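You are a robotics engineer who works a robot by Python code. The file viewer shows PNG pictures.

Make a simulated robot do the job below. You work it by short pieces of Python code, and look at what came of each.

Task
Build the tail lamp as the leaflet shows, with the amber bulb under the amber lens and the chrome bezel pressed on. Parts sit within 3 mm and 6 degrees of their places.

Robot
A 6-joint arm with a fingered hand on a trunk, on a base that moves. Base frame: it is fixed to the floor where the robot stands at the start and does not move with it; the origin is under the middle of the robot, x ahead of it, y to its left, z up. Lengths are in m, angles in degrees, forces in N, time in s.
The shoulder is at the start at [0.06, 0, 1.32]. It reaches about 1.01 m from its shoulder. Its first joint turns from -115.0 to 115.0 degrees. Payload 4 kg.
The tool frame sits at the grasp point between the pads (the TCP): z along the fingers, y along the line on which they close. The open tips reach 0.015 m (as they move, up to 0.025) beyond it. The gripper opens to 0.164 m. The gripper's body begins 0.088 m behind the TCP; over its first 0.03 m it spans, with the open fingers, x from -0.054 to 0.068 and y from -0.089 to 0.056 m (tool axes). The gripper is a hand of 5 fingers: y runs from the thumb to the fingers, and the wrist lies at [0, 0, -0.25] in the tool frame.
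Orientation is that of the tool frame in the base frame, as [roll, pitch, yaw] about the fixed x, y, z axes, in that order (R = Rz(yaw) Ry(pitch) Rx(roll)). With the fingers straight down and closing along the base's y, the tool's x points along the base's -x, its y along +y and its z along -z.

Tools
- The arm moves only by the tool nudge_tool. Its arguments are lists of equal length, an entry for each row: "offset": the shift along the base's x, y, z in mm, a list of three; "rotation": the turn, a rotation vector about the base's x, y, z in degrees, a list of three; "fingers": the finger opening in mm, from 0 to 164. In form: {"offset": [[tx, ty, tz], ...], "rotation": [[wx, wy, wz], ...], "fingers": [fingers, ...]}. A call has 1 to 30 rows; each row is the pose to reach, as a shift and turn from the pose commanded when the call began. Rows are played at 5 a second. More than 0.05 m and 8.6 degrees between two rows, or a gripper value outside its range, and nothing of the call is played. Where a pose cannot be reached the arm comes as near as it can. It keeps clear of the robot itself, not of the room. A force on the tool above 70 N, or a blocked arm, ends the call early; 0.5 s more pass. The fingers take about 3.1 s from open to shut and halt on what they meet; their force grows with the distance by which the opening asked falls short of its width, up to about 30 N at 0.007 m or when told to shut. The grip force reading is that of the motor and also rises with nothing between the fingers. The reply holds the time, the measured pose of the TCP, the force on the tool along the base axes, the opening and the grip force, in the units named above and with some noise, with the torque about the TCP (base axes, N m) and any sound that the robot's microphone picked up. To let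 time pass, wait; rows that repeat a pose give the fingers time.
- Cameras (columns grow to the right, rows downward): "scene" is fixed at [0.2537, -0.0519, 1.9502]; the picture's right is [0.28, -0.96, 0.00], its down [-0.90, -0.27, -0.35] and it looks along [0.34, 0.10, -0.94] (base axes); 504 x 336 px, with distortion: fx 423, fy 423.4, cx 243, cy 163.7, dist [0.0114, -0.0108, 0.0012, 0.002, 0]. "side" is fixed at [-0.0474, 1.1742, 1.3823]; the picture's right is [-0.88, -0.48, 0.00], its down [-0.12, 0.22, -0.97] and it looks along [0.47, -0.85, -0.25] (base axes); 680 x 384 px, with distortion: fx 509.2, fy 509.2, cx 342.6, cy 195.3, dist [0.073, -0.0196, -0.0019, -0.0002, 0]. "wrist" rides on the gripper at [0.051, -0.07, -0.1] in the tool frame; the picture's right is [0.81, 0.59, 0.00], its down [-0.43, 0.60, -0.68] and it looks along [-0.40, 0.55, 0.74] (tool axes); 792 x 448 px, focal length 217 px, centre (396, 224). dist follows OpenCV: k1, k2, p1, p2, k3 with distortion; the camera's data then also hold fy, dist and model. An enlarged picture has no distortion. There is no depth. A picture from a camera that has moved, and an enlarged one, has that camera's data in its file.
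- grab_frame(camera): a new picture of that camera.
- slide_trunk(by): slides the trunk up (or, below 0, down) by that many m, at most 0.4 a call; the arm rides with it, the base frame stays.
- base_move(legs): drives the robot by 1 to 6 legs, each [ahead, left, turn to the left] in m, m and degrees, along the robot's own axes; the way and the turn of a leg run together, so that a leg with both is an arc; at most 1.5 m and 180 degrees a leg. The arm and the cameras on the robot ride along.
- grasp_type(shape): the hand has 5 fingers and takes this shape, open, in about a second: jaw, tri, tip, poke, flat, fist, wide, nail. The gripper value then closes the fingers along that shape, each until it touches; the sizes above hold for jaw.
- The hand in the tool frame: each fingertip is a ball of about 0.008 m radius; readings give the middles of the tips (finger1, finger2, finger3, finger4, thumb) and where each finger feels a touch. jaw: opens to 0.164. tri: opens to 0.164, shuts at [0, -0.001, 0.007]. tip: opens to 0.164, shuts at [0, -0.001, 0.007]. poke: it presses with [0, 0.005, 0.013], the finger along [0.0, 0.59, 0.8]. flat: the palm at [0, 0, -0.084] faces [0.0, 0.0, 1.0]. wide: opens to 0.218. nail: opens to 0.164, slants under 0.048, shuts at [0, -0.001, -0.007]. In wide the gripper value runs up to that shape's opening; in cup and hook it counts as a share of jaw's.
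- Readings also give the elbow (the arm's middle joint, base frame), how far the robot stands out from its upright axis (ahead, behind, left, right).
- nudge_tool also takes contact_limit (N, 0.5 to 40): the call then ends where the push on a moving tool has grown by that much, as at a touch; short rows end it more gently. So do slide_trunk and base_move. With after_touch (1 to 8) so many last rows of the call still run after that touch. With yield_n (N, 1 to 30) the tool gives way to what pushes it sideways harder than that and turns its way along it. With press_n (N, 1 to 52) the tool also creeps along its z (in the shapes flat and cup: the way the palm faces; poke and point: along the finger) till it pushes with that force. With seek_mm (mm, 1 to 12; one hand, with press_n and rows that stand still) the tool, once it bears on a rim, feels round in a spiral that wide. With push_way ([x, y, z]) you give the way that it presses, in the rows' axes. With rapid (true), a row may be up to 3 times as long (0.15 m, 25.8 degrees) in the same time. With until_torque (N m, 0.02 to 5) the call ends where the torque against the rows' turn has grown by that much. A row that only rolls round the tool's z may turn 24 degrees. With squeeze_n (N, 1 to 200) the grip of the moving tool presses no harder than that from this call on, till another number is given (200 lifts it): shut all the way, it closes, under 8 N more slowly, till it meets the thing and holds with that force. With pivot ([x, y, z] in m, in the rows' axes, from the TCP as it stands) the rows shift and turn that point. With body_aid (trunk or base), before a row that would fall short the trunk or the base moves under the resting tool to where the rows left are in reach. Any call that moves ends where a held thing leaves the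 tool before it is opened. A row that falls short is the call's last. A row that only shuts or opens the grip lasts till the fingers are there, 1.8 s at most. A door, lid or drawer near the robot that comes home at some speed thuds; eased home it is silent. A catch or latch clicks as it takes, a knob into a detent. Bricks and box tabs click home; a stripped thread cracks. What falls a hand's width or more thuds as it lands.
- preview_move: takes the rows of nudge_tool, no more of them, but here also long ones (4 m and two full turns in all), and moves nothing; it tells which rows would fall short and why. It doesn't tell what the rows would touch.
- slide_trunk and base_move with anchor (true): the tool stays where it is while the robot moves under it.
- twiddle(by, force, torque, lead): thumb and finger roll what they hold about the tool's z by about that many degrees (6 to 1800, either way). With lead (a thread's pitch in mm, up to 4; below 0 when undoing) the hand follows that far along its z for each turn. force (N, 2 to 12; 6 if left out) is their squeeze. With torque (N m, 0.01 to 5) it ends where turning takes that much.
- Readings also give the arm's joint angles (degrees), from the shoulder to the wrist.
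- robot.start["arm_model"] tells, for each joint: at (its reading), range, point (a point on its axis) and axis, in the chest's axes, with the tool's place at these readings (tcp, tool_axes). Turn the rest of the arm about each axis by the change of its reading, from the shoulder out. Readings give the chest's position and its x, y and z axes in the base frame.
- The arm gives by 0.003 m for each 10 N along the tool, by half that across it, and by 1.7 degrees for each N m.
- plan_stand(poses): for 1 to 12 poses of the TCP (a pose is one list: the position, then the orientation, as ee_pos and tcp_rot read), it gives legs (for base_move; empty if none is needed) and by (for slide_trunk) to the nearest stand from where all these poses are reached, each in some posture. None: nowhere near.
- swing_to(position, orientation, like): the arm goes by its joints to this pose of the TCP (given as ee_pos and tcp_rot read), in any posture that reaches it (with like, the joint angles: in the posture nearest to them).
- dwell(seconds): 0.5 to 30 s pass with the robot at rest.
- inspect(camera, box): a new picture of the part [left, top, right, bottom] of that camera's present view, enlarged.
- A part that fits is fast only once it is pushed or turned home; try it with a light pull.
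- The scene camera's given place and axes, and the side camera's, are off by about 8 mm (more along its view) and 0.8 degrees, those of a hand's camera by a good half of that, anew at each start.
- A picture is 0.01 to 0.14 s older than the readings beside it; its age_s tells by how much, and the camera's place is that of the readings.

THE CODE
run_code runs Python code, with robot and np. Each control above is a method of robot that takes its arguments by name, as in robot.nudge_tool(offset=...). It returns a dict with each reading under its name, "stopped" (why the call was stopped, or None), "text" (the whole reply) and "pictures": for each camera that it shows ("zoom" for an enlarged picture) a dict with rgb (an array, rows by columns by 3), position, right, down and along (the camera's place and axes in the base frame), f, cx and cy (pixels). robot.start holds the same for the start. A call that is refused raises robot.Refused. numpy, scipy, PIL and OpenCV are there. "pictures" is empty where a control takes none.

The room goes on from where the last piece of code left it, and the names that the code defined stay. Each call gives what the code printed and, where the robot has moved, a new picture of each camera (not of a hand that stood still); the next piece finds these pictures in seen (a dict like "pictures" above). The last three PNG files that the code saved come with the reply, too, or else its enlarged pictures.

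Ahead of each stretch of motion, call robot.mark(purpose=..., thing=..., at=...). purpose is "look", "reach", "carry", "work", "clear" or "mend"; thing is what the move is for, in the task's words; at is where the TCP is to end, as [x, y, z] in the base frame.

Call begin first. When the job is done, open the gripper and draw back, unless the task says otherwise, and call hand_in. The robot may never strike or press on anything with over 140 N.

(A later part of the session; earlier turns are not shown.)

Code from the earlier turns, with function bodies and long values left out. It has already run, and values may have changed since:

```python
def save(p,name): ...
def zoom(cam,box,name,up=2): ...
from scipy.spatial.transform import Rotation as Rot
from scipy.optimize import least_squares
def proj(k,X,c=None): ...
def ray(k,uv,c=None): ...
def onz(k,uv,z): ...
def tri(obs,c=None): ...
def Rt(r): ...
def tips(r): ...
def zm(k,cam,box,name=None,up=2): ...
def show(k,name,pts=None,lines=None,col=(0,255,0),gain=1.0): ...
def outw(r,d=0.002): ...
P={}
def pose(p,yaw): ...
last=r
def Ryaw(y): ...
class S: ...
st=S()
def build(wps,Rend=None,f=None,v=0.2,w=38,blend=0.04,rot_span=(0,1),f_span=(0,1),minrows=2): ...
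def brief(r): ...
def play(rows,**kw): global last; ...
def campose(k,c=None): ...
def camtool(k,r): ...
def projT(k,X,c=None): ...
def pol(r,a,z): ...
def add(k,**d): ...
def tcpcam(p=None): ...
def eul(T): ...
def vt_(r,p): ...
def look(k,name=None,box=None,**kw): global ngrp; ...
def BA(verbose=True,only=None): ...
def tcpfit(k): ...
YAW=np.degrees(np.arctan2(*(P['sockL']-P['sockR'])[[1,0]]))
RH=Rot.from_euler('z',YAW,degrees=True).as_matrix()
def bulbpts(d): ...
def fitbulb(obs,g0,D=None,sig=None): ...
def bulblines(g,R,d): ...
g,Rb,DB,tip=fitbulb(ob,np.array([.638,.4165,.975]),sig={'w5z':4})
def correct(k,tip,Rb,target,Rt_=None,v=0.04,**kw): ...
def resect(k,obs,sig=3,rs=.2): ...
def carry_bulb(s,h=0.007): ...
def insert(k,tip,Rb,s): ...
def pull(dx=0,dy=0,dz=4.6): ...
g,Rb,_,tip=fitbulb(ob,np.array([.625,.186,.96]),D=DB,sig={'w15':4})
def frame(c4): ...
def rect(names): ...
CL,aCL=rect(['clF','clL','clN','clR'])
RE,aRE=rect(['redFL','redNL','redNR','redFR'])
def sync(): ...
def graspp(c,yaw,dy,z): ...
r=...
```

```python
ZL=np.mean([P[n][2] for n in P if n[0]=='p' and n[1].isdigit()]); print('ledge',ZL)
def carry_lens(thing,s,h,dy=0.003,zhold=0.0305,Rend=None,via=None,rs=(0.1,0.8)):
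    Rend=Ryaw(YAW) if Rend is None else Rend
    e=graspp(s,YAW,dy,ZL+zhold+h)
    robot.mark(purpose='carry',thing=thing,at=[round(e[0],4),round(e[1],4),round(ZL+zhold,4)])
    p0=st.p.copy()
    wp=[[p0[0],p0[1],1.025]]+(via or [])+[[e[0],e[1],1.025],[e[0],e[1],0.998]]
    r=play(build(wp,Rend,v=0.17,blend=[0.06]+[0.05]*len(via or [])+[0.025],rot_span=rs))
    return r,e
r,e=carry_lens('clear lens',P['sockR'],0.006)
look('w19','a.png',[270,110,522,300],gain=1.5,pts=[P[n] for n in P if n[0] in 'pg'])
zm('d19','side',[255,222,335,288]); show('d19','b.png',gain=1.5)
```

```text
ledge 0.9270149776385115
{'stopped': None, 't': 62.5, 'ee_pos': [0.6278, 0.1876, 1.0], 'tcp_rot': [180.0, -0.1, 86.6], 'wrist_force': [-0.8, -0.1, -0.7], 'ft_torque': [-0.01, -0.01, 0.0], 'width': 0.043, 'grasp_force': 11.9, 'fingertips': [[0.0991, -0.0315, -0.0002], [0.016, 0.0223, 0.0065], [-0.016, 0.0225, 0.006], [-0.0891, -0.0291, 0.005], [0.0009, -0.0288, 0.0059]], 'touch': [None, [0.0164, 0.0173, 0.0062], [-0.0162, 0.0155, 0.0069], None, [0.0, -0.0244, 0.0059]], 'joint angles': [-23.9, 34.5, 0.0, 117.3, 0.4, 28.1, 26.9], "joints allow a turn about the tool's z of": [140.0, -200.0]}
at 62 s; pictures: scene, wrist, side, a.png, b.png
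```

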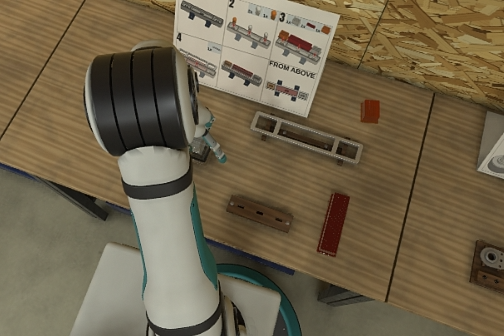

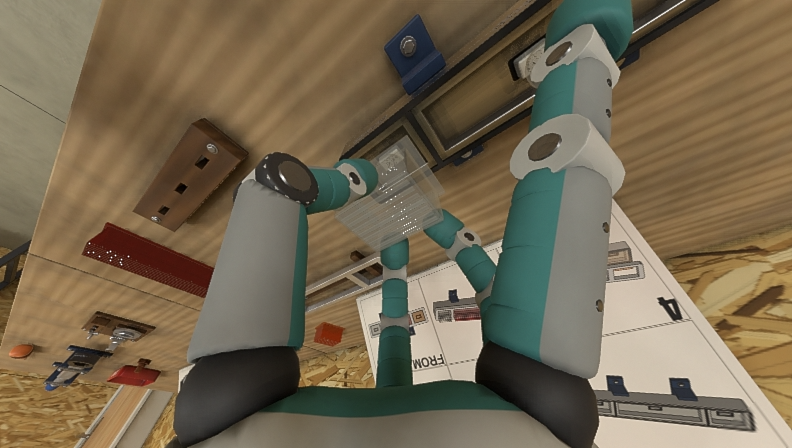

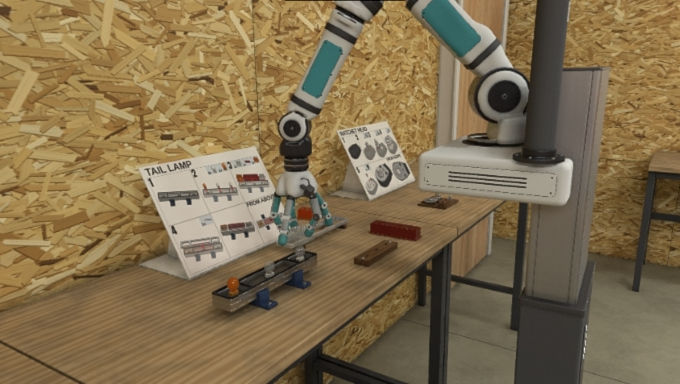

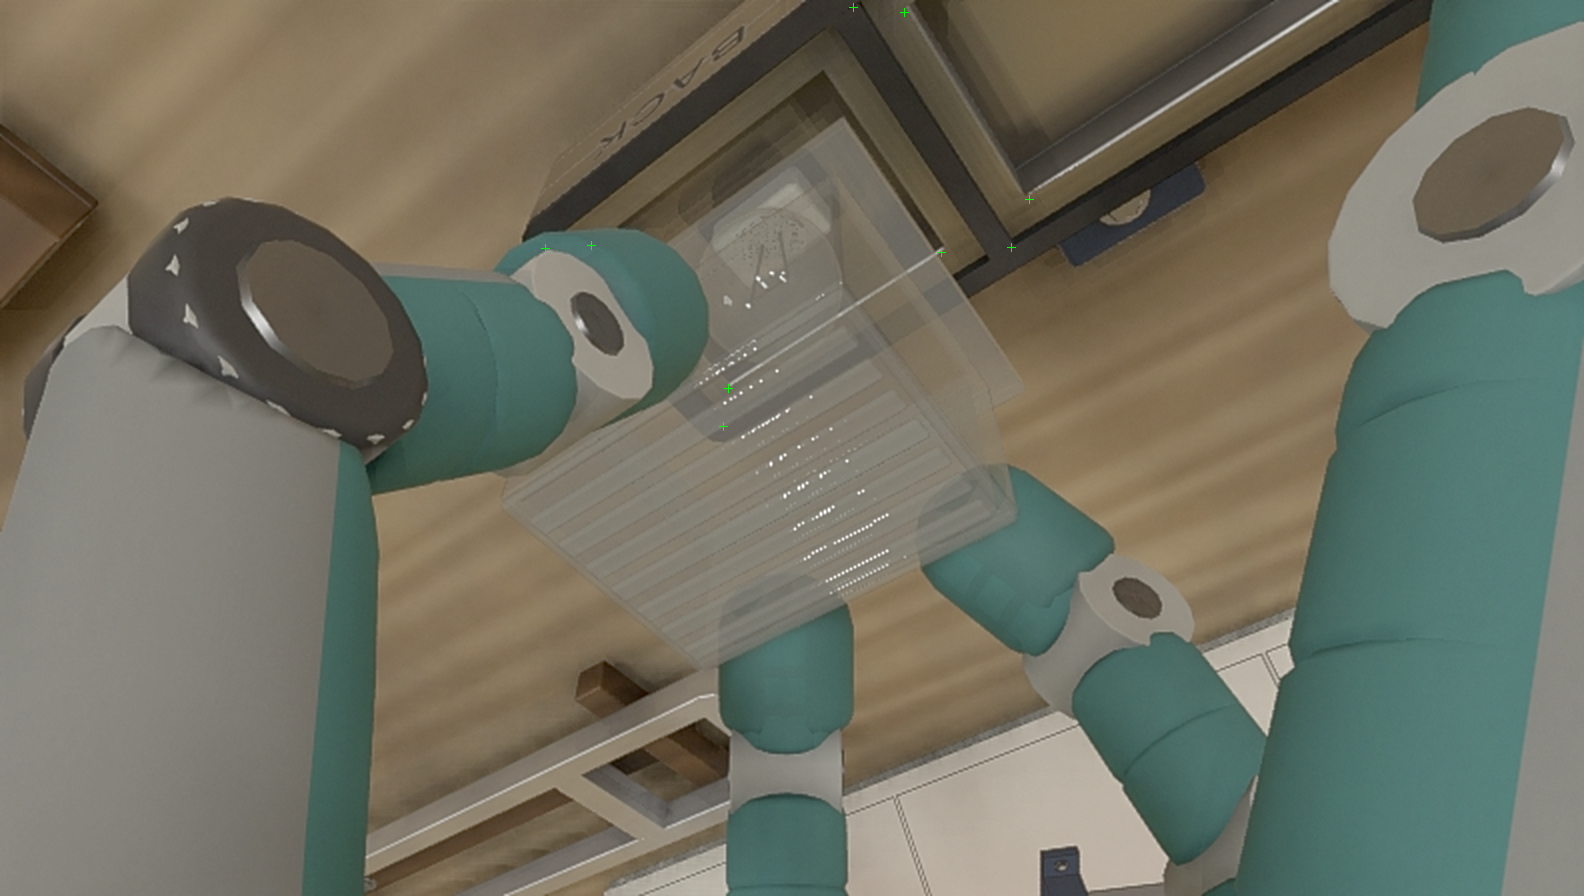

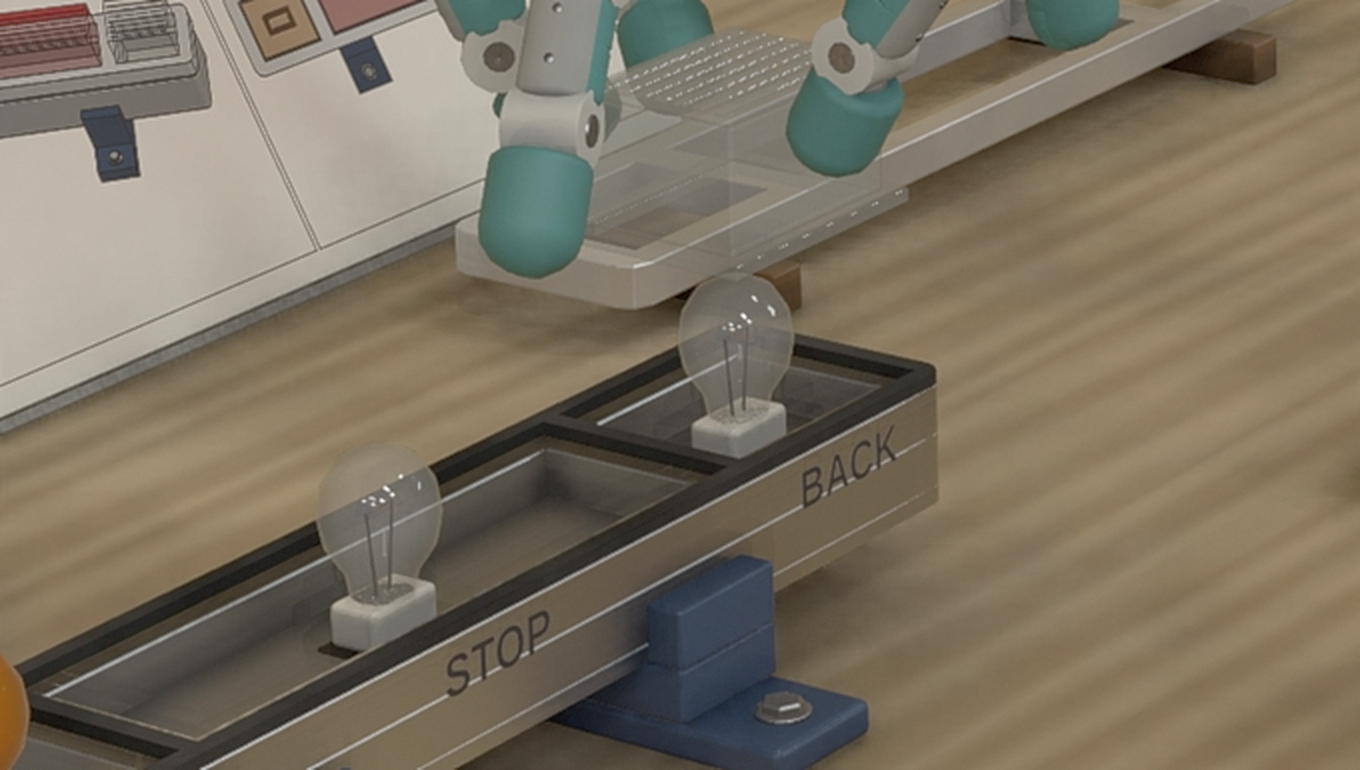

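```python
HC=(P['sockL']+P['sockR'])/2
for n in sorted(P):
    if n[0] in 'pg' and n[1].isdigit(): print(n,np.round(RH.T@(P[n]-HC)*1000,1))
def lenspts(d):
    L,W,H,F,t=d; m={}
    for a,sa in (('L',1),('R',-1)):
        for b,sb in (('N',1),('F',-1)):
            m['t'+a+b]=[sa*L/2,sb*W/2,H]; m['r'+a+b]=[sa*L/2,sb*W/2,t]; m['f'+a+b]=[sa*(L/2+F),sb*(W/2+F),t]; m['b'+a+b]=[sa*(L/2+F),sb*(W/2+F),0]
    return {k:np.array(v)/1000 for k,v in m.items()}
def fitlens(obs,g0,yaw,D,free=False,sig=None,tilt=3,model=lenspts):
    R0=Rot.from_euler('z',yaw,degrees=True).as_matrix(); D=np.array(D,float)
    def f(x):
        R=Rot.from_rotvec(x[3:6]).as_matrix()@R0; m=model(x[6:] if free else D); res=[]
        for k,o in obs.items():
            for n,uv in o.items(): res+=list((proj(k,x[:3]+R@m[n])-uv)/(sig or {}).get(k,2.5))
        nres=len(res)
        if free: res+=list((x[6:]-D)/1.5)
        res+=list(x[3:5]/np.radians(tilt))
        return np.array(res)
    x0=np.r_[g0,0,0,0,D] if free else np.r_[g0,0,0,0]
    s=least_squares(f,x0,x_scale=np.r_[[.001]*3,[.01]*3,[1]*10][:len(x0)],loss='soft_l1',f_scale=1.5); x=s.x
    R=Rot.from_rotvec(x[3:6]).as_matrix()@R0; d=x[6:] if free else D; m=model(d)
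    print('base',x[:3],'rot',np.degrees(x[3:6]),'dims',d)
    print({k:{n:np.round(proj(k,x[:3]+R@m[n])-uv).astype(int).tolist() for n,uv in o.items()} for k,o in obs.items()})
    return x[:3],R,d
def lenslines(g,R,d):
    m={k:g+R@v for k,v in lenspts(d).items()}
    return [[m[p+c] for c in ('LN','LF','RF','RN','LN')] for p in 'tb']+[[m['t'+c],m['r'+c]] for c in ('LN','LF','RF','RN')]
# red lens on the table: x along yaw 178.2 (L = near the robot), N side = -y
gR,RR,DR=fitlens({'rs':dict(tRF=(500,66),tRN=(635,105),tLF=(369,570),tLN=(509,612),fRF=(471,77),fLF=(334,594),fLN=(500,646)),
 'bd':dict(tRF=(546,157),tRN=(617,119),tLF=(1088,243),tLN=(1148,203),fRF=(525,266),bRF=(524,276),fLF=(1094,363),bLF=(1094,374),fLN=(1167,313),bLN=(1166,322),rLF=(1087,350),rLN=(1146,310))},RE-[0,0,.032],aRE,[151.4,39.3,32,4,2.5],free=True,tilt=.05)
```

```text
g1FL [146.1 -24.2  13.4]
g1FR [ 84.4 -23.6  13.7]
g1NL [146.5  24.   13.1]
g1NR [85.  24.2 13.4]
g2FR [-80.6 -24.5  13.4]
g2NR [-81.   24.5  13.3]
g3FR [-146.4  -24.7   13.4]
g3NR [-146.8   24.4   13.6]
p1FL [140.7 -19.3  10.8]
p1FR [ 91.1 -19.5  10.6]
p1NL [140.6  18.7  10.6]
p1NR [90.7 18.4 10.6]
p2FL [ 75.2 -18.9  11. ]
p2FR [-74.2 -19.7  10.6]
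p2NL [74.5 19.  10.5]
p2NR [-75.5  18.6  10.7]
p3FL [-91.6 -19.3  10.6]
p3FR [-141.   -19.6   10.6]
p3NR [-141.4   19.2   10.8]
base [ 0.5404 -0.2113  0.8801] rot [0.0034 0.0026 0.0643] dims [151.3369  39.2953  32.028    4.0583   3.0895]
{'rs': {'tRF': [0, 0], 'tRN': [-1, 1], 'tLF': [1, -2], 'tLN': [0, 0], 'fRF': [0, 0], 'fLF': [1, 0], 'fLN': [-1, 0]}, 'bd': {'tRF': [0, 0], 'tRN': [-2, 0], 'tLF': [0, 1], 'tLN': [1, -1], 'fRF': [0, -1], 'bRF': [1, 0], 'fLF': [0, 0], 'bLF': [0, 0], 'fLN': [0, -4], 'bLN': [1, -1], 'rLF': [-2, 5], 'rLN': [0, 1]}}
at 62 s; pictures: none, as the robot has not moved
```

```python
HM={}
for i,(xl,xr) in {1:(146.5,85),2:(80.8,-80.8),3:(-85,-146.5)}.items():
    for a,x in (('L',xl),('R',xr)):
        for b,y in (('N',24.3),('F',-24.3)): HM['G%d%s%s'%(i,b,a)]=HC+RH@np.array([x,y,13.4])/1000
for i,(xl,xr) in {1:(140.9,91),2:(75,-75),3:(-91,-140.9)}.items():
    for a,x in (('L',xl),('R',xr)):
        for b,y in (('N',19.0),('F',-19.3)): HM['Q%d%s%s'%(i,b,a)]=HC+RH@np.array([x,y,10.65])/1000
P.update(HM)
PK={i:HC+RH@np.array([x,0,10.65])/1000 for i,x in {1:115.75,2:0,3:-115.75}.items()}
DS=np.array([51.4,39.3,32,4.05,3.0]); DR=np.array([151.4,39.3,32,4.05,3.0])
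resect('w19',dict(Q3FL=(944,248),G3FL=(991,264),G2FR=(1012,243),Q2FR=(1029,194),Q3NL=(824,71),G3NL=(829,27),Q3FR=(729,385)))
ob={'w19':dict(tLN=(842,290),tLF=(1017,513),tRF=(703,671),tRN=(503,508),bLN=(843,118),fLF=(1022,387),rLN=(837,181)),'d19':dict(bRN=(907,202),fRN=(907,190),tLN=(731,122),rLN=(731,255))}
g,Rl,_=fitlens(ob,PK[3]+[0,0,.04],YAW,DS,sig={'w19':3,'d19':3}); print((g-PK[3])*1000)
show('w19','a.png',lines=lenslines(g,Rl,DS),pts=list(HM.values()),gain=1.5); show('d19','b.png',lines=lenslines(g,Rl,DS),pts=list(HM.values()),gain=1.5)
```

```text
resect [-0.1  0.2 -0.1] [-0.03 -0.04  0.04] [ 1.  1. -0. -5. -0.  3. -4.  4. -2. -0.  5. -4.  1.  1.]
tcp [0.6276 0.1884 1.    ] [-179.9524   -0.1803   86.5898]
base [0.6241 0.1873 0.9691] rot [ 0.1944  0.0933 -0.316 ] dims [51.4  39.3  32.    4.05  3.  ]
{'w19': {'tLN': [0, 2], 'tLF': [1, 4], 'tRF': [0, -1], 'tRN': [0, 0], 'bLN': [0, 1], 'fLF': [3, 2], 'rLN': [-2, -7]}, 'd19': {'bRN': [1, 0], 'fRN': [0, -2], 'tLN': [-2, 3], 'rLN': [2, 4]}}
[-1.2597  1.2803 42.0759]
at 62 s; pictures: a.png, b.png
```

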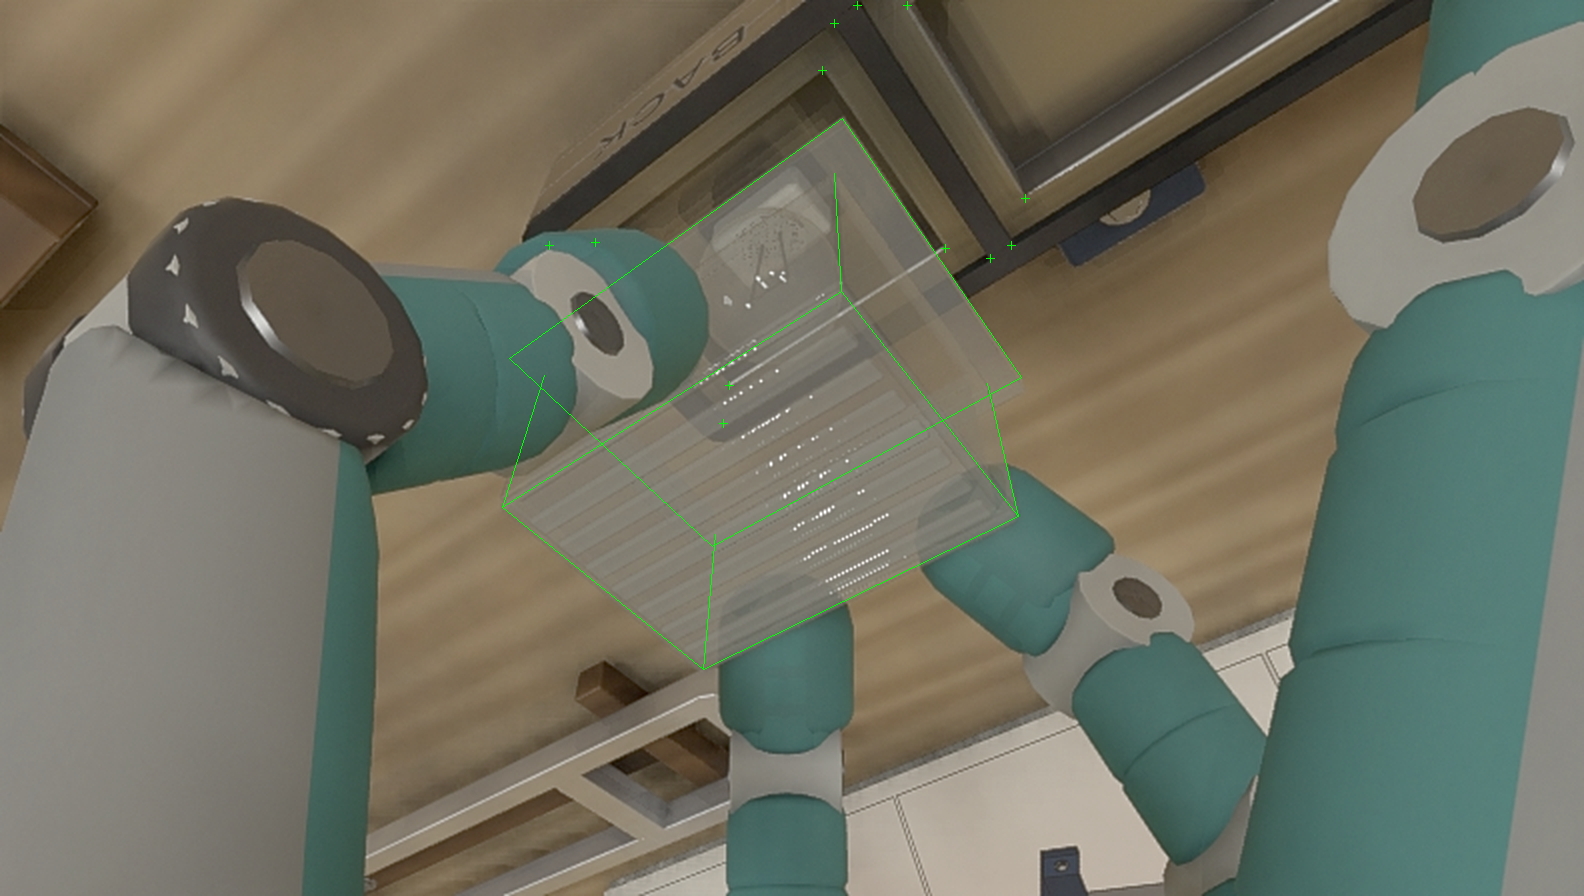

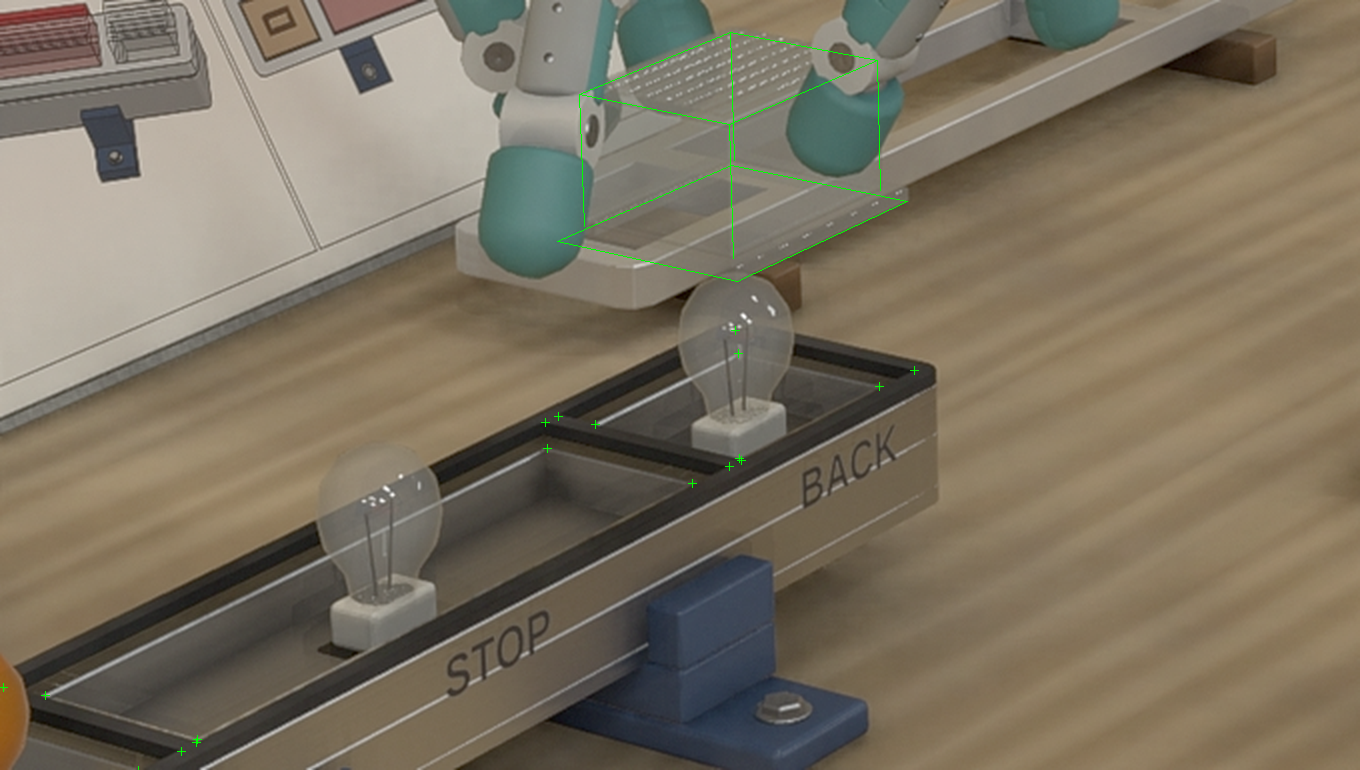

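```python
d,dR=correct('w19',g,Rl,PK[3]+[0,0,0.005])
r=play(build([st.p+d*[1,1,0.4],st.p+d],dR*st.R,v=0.05,blend=0.008,rot_span=(0,0.5)))
look('w20','a.png',[320,110,480,260],gain=1.7)
zm('d20','side',[262,232,330,288]); show('d20','b.png',gain=1.6)
```

```text
shift [  1.2032  -1.1561 -37.074 ] turn [-0.1944 -0.0933  0.316 ]
{'stopped': None, 't': 63.9, 'ee_pos': [0.6287, 0.1853, 0.9627], 'tcp_rot': [180.0, -0.1, 86.6], 'wrist_force': [-0.4, -0.2, -0.2], 'ft_torque': [0.04, 0.02, 0.04], 'width': 0.043, 'grasp_force': 12.0, 'fingertips': [[0.0991, -0.0315, -0.0002], [0.016, 0.0223, 0.0065], [-0.016, 0.0225, 0.006], [-0.0891, -0.0291, 0.005], [0.0009, -0.0288, 0.0059]], 'touch': [None, [0.0168, 0.0153, 0.0059], [-0.0161, 0.0157, 0.0059], None, [-0.0002, -0.0241, 0.0063]], 'joint angles': [-23.7, 39.7, 0.0, 116.0, 0.4, 24.1, 26.6], "joints allow a turn about the tool's z of": [140.0, -200.0]}
at 64 s; pictures: scene, wrist, side, a.png, b.png
```

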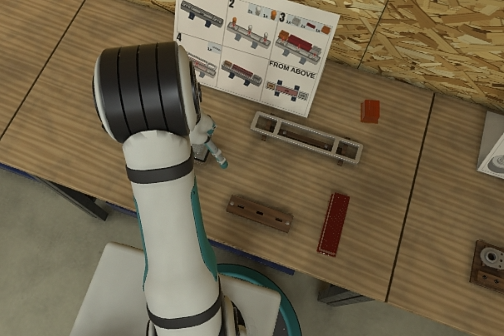

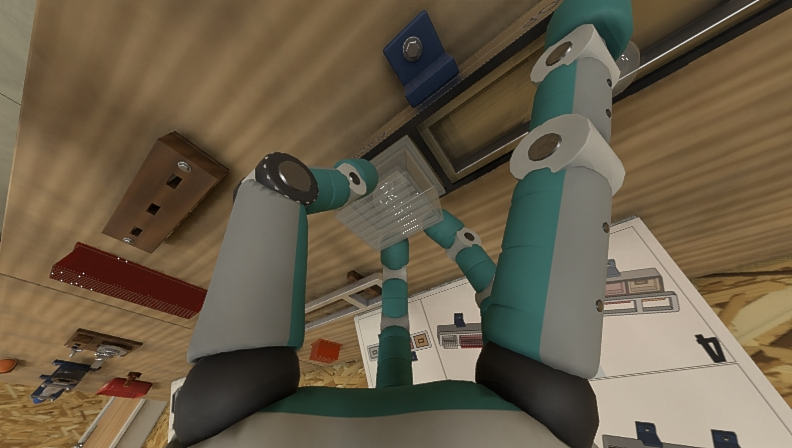

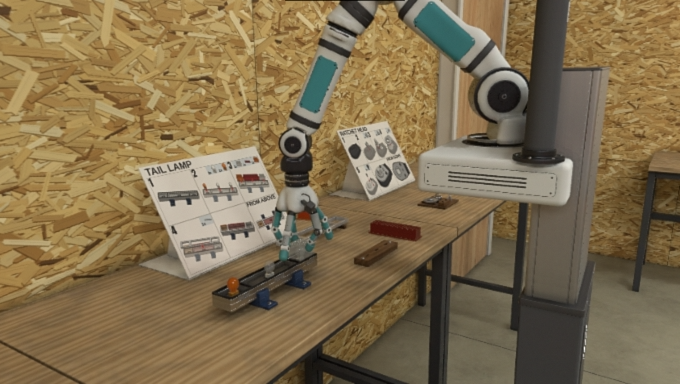

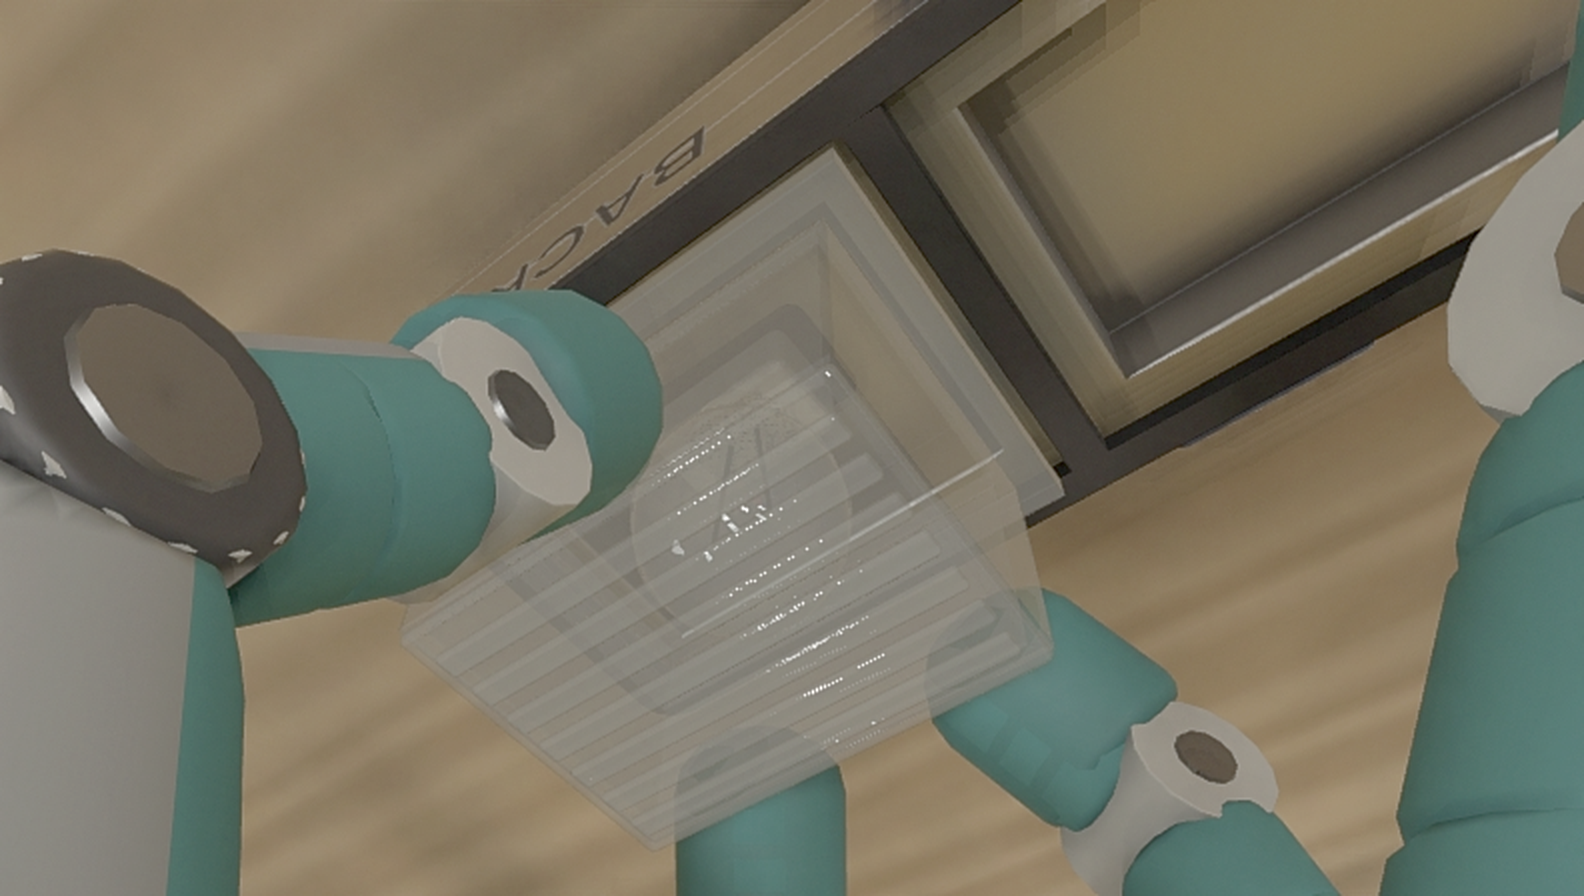

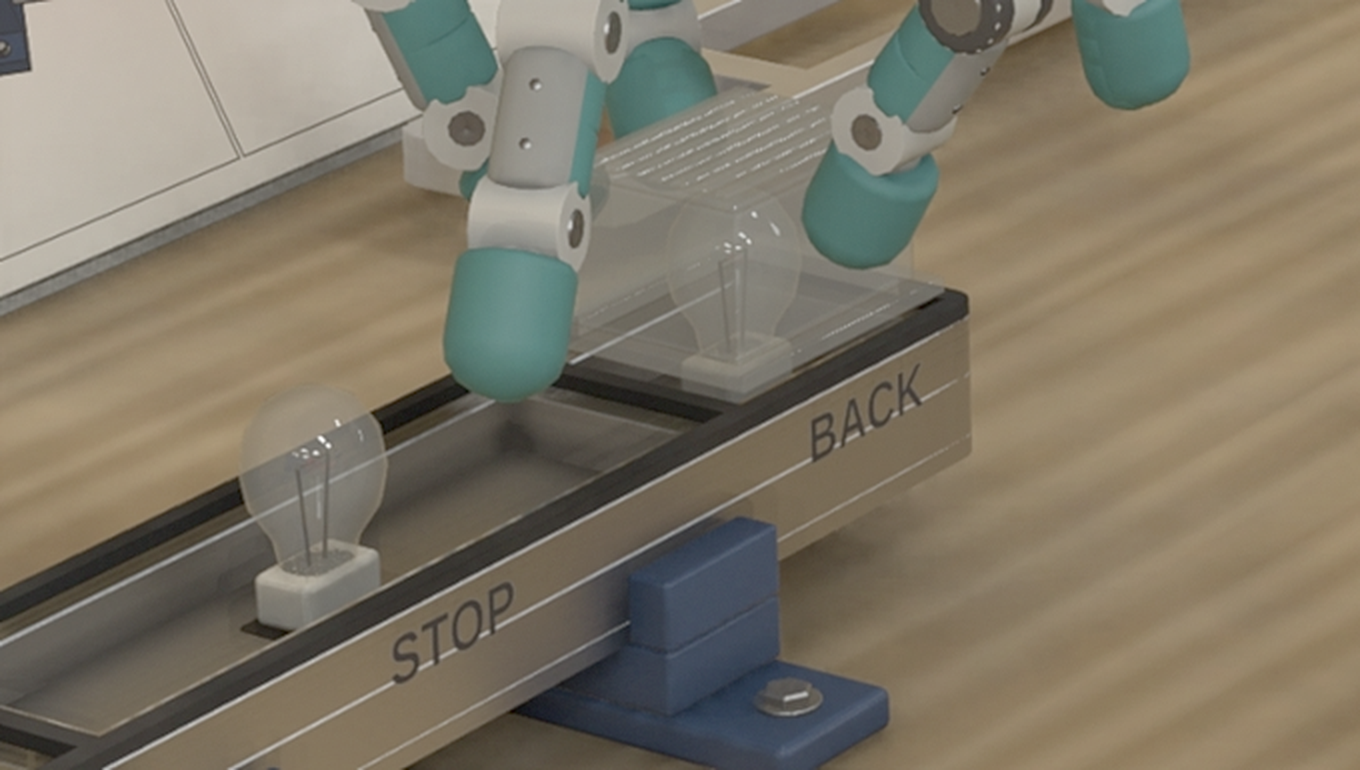

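```python
resect('w20',dict(Q3FL=(1003,451),G3FL=(1071,473),G2FR=(1108,451),Q2FR=(1127,378),Q2NR=(958,108),G2NR=(880,105),G3NL=(836,139),Q3FR=(683,637)))
ob={'w20':dict(tLN=(831,371),tLF=(1053,658),tRF=(656,851),tRN=(401,642),bLN=(831,148),fLF=(1064,493)),'d20':dict(fRN=(945,289),bLN=(737,404))}
g,Rl,_=fitlens(ob,PK[3]+[0,0,.005],YAW,DS,sig={'w20':3,'d20':2}); print(RH.T@(g-PK[3])*1000)
show('w20','a.png',lines=lenslines(g,Rl,DS),pts=list(HM.values()),gain=1.5); show('d20','b.png',lines=lenslines(g,Rl,DS),pts=list(HM.values()),gain=1.5)
```

```text
resect [-0.5 -1.8 -0.2] [ 0.03 -0.03 -0.01] [ 2.  1.  2. -5. -3. -0. -1.  4. -3. -1. -1.  3.  7. -5. -0.  0.]
tcp [0.628  0.1867 0.9628] [-179.9536   -0.2572   86.6712]
base [0.6253 0.1853 0.9305] rot [ 0.5418 -0.4663 -0.389 ] dims [51.4  39.3  32.    4.05  3.  ]
{'w20': {'tLN': [-1, -2], 'tLF': [-2, -4], 'tRF': [-1, -7], 'tRN': [5, -5], 'bLN': [4, 6], 'fLF': [-2, 2]}, 'd20': {'fRN': [-4, -6], 'bLN': [5, -7]}}
[-0.7817 -0.0128  3.5346]
at 64 s; pictures: a.png, b.png
```

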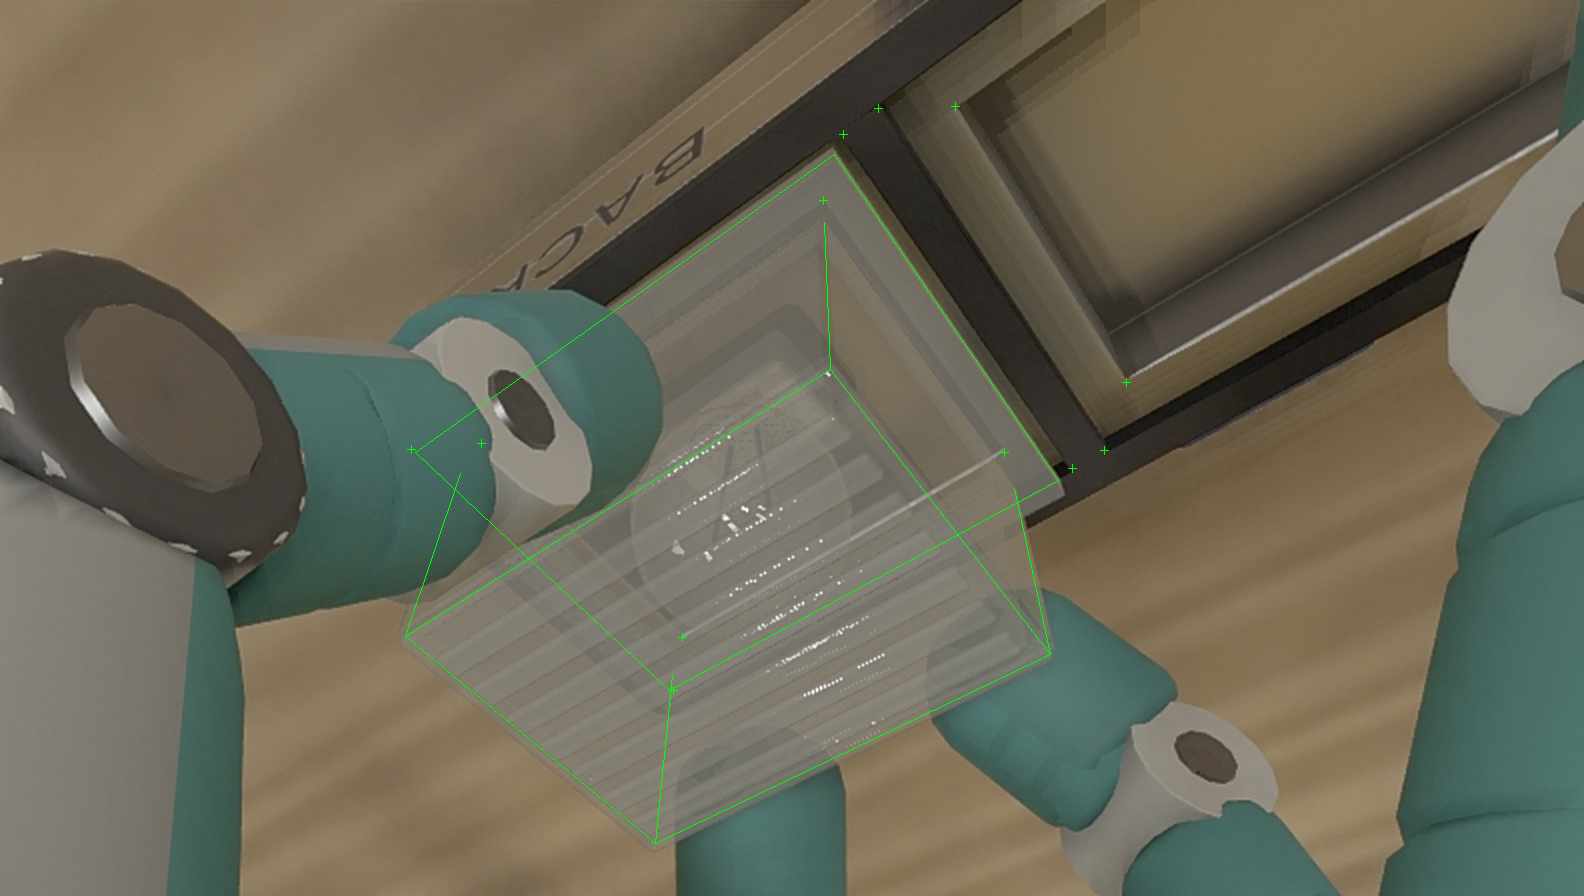

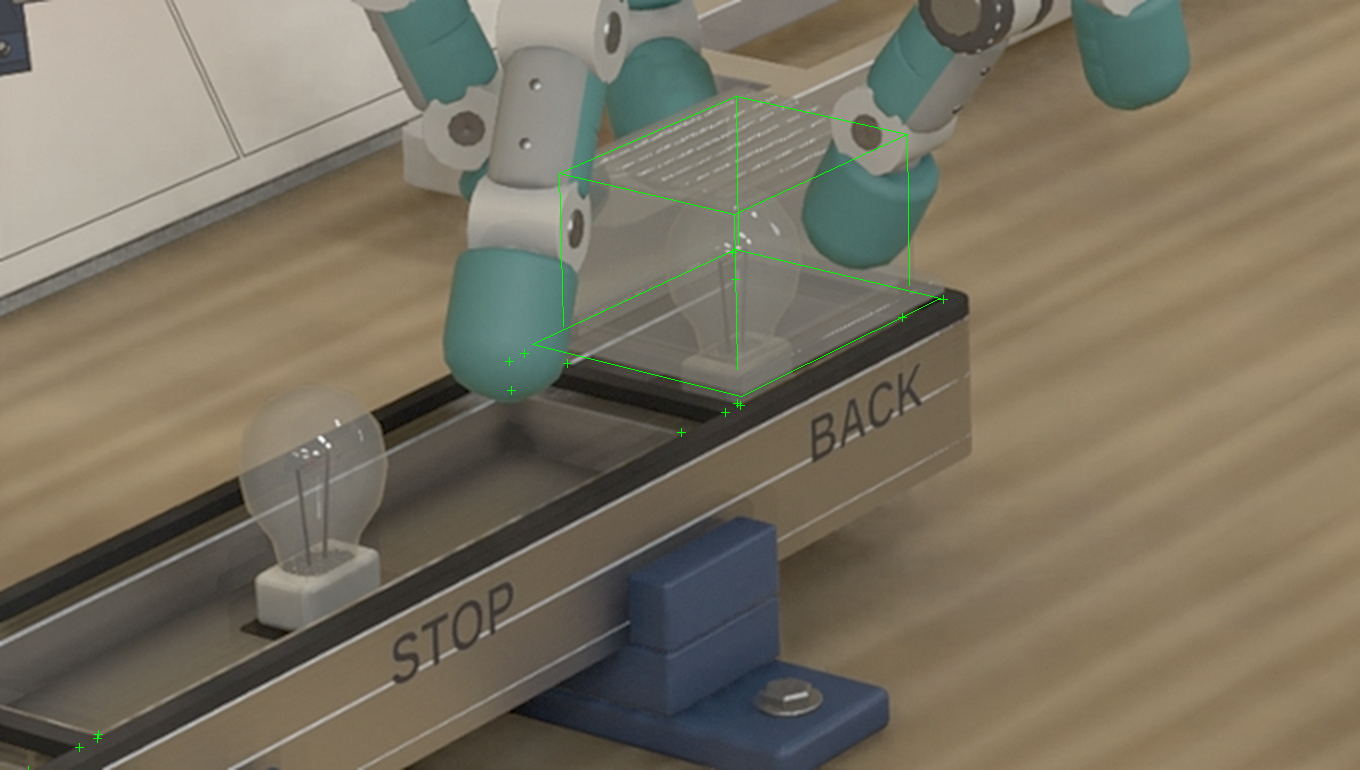

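```python
g,Rl,_=fitlens({'w20':ob['w20']},PK[3]+[0,0,.005],YAW,DS,sig={'w20':3},tilt=1); off=(g-PK[3])*1000; print(off)
def setdown(off,extra=2.5,lim=3.5,rv=np.zeros(3)):
    h=off[2]; zq=[-0.3,-0.9]+list(np.linspace(-2,-(h+extra),5)); fr=[0.7]+[1]*6
    return play(dict(offset=[[-off[0]*a,-off[1]*a,z] for a,z in zip(fr,zq)],rotation=[(np.array(rv)*a).tolist() for a in fr],fingers=[st.f]*len(zq)),contact_limit=lim)
assert np.abs(off[:2]).max()<1.5
r=setdown(off)
look('w21','a.png',[320,110,480,260],gain=1.7)
zm('d21','side',[262,232,330,288]); show('d21','b.png',gain=1.6,lines=lenslines(PK[3],RH,DS))
```

```text
base [0.6243 0.1858 0.9323] rot [ 0.4362  0.0888 -0.2278] dims [51.4  39.3  32.    4.05  3.  ]
{'w20': {'tLN': [-1, -1], 'tLF': [2, -2], 'tRF': [-1, -1], 'tRN': [-1, 2], 'bLN': [1, 2], 'fLF': [0, 0]}}
[-1.0594 -0.2304  5.2626]
{'stopped': "stopped in row 7: the force on the tool changed by as much as was asked; the commanded pose now lies on the row's line, as far along as the tool got", 't': 65.8, 'ee_pos': [0.6315, 0.1855, 0.9584], 'tcp_rot': [179.9, 0.4, 86.6], 'wrist_force': [-2.0, 1.2, 1.8], 'ft_torque': [-0.02, -0.01, -0.06], 'width': 0.0445, 'grasp_force': 11.8, 'fingertips': [[0.0991, -0.0315, -0.0002], [0.016, 0.0223, 0.0065], [-0.0161, 0.0215, 0.0062], [-0.0891, -0.0291, 0.005], [0.0009, -0.0288, 0.0059]], 'touch': [None, [0.0167, 0.0156, 0.0066], [-0.0158, 0.0167, 0.0065], None, [-0.0008, -0.0244, 0.0059]], 'joint angles': [-23.8, 40.5, 0.0, 115.3, -0.9, 24.2, 28.0], "joints allow a turn about the tool's z of": [140.0, -200.0], 'stopped in row 7': "the force on the tool changed by as much as was asked; the commanded pose now lies on the row's line, as far along as the tool got"}
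at 66 s; pictures: scene, wrist, side, a.png, b.png
```

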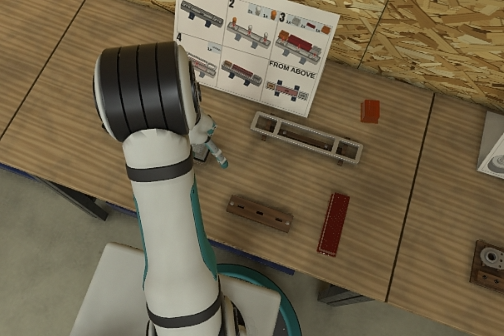

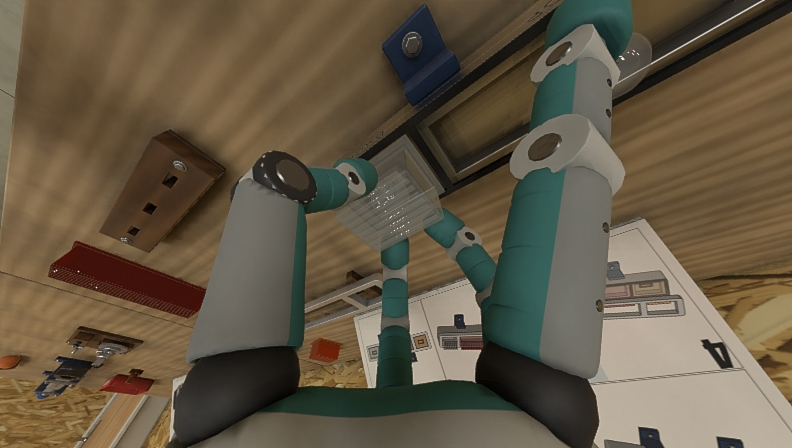

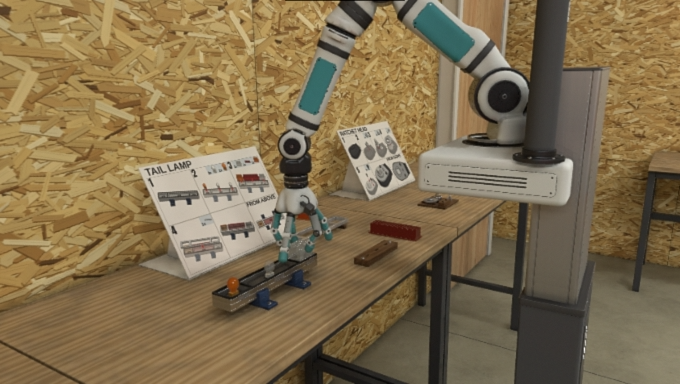

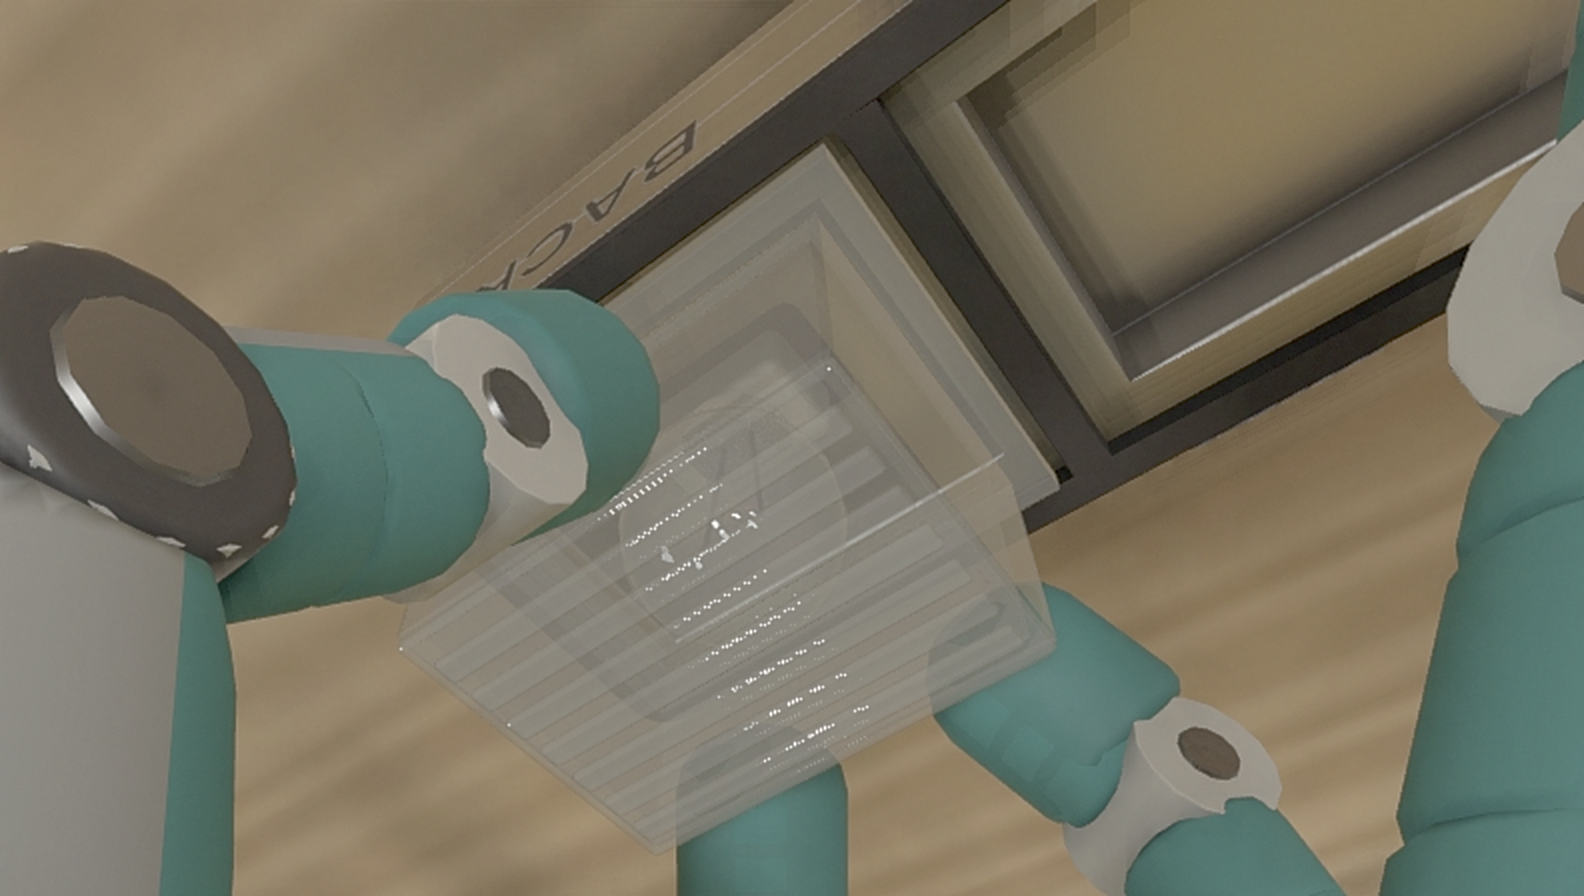

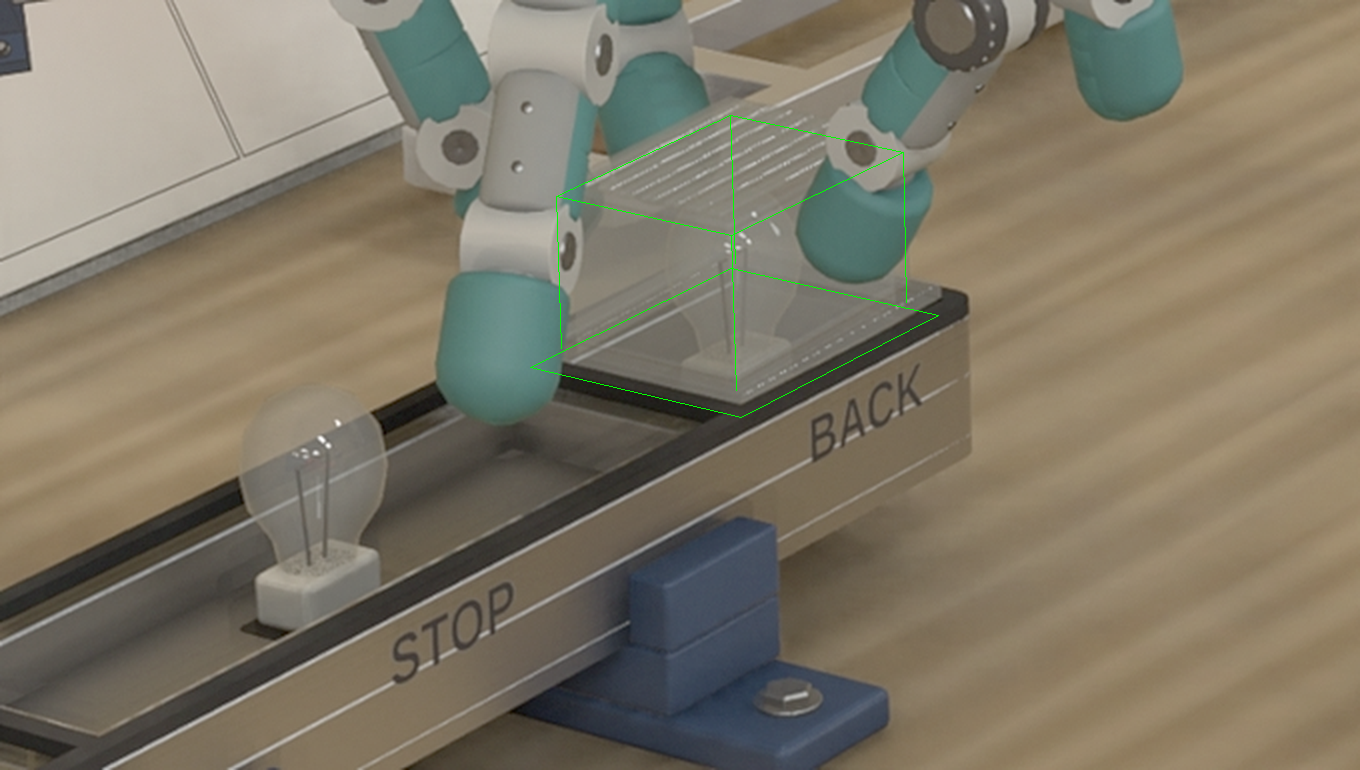

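```python
resect('w21',dict(Q3FL=(1003,454),G3FL=(1075,478),G2FR=(1112,456),Q2FR=(1131,382),Q2NR=(954,102),G2NR=(874,99),G3NL=(830,134),Q3FR=(676,642)))
ob={'w21':dict(tLN=(831,368),tLF=(1056,651),tRF=(660,856),tRN=(398,650),bLN=(825,142),fLF=(1060,487))}
g,Rl,_=fitlens(ob,PK[3]+[0,0,.005],YAW,DS,sig={'w21':3},tilt=5); print(RH.T@(g-PK[3])*1000)
for n,v in lenspts(DS).items():
    if n[0]=='b': print(n,RH.T@(g+Rl@v-PK[3])*1000)
zm('d21z','side',[280,245,325,271]); show('d21z','b.png',gain=1.7); show('d21z','c.png',gain=1.7,lines=lenslines(g,Rl,DS),pts=list(HM.values()))
look('w21z','a.png',[385,122,465,205],gain=1.9)
```

```text
resect [-0.2 -1.4 -0.1] [ 0.02 -0.06  0.02] [ 2.  2. -0. -5. -4. -1. -1.  3. -1. -2. -1.  3.  7. -5. -0.  1.]
tcp [0.63   0.1864 0.9591] [-179.9828    0.4263   86.5508]
base [0.6254 0.1852 0.9294] rot [-1.2032  1.0156  0.0241] dims [51.4  39.3  32.    4.05  3.  ]
{'w21': {'tLN': [0, -1], 'tLF': [2, 0], 'tRF': [-3, -3], 'tRN': [0, 1], 'bLN': [0, 3], 'fLF': [1, 0]}}
[-0.8599 -0.1194  2.456 ]
bLN [28.8772 23.5953  2.1887]
bLF [ 28.8886 -23.7983   1.4115]
bRN [-30.6083  23.5595   3.5005]
bRF [-30.5969 -23.8341   2.7233]
at 66 s; pictures: b.png, c.png, a.png
```

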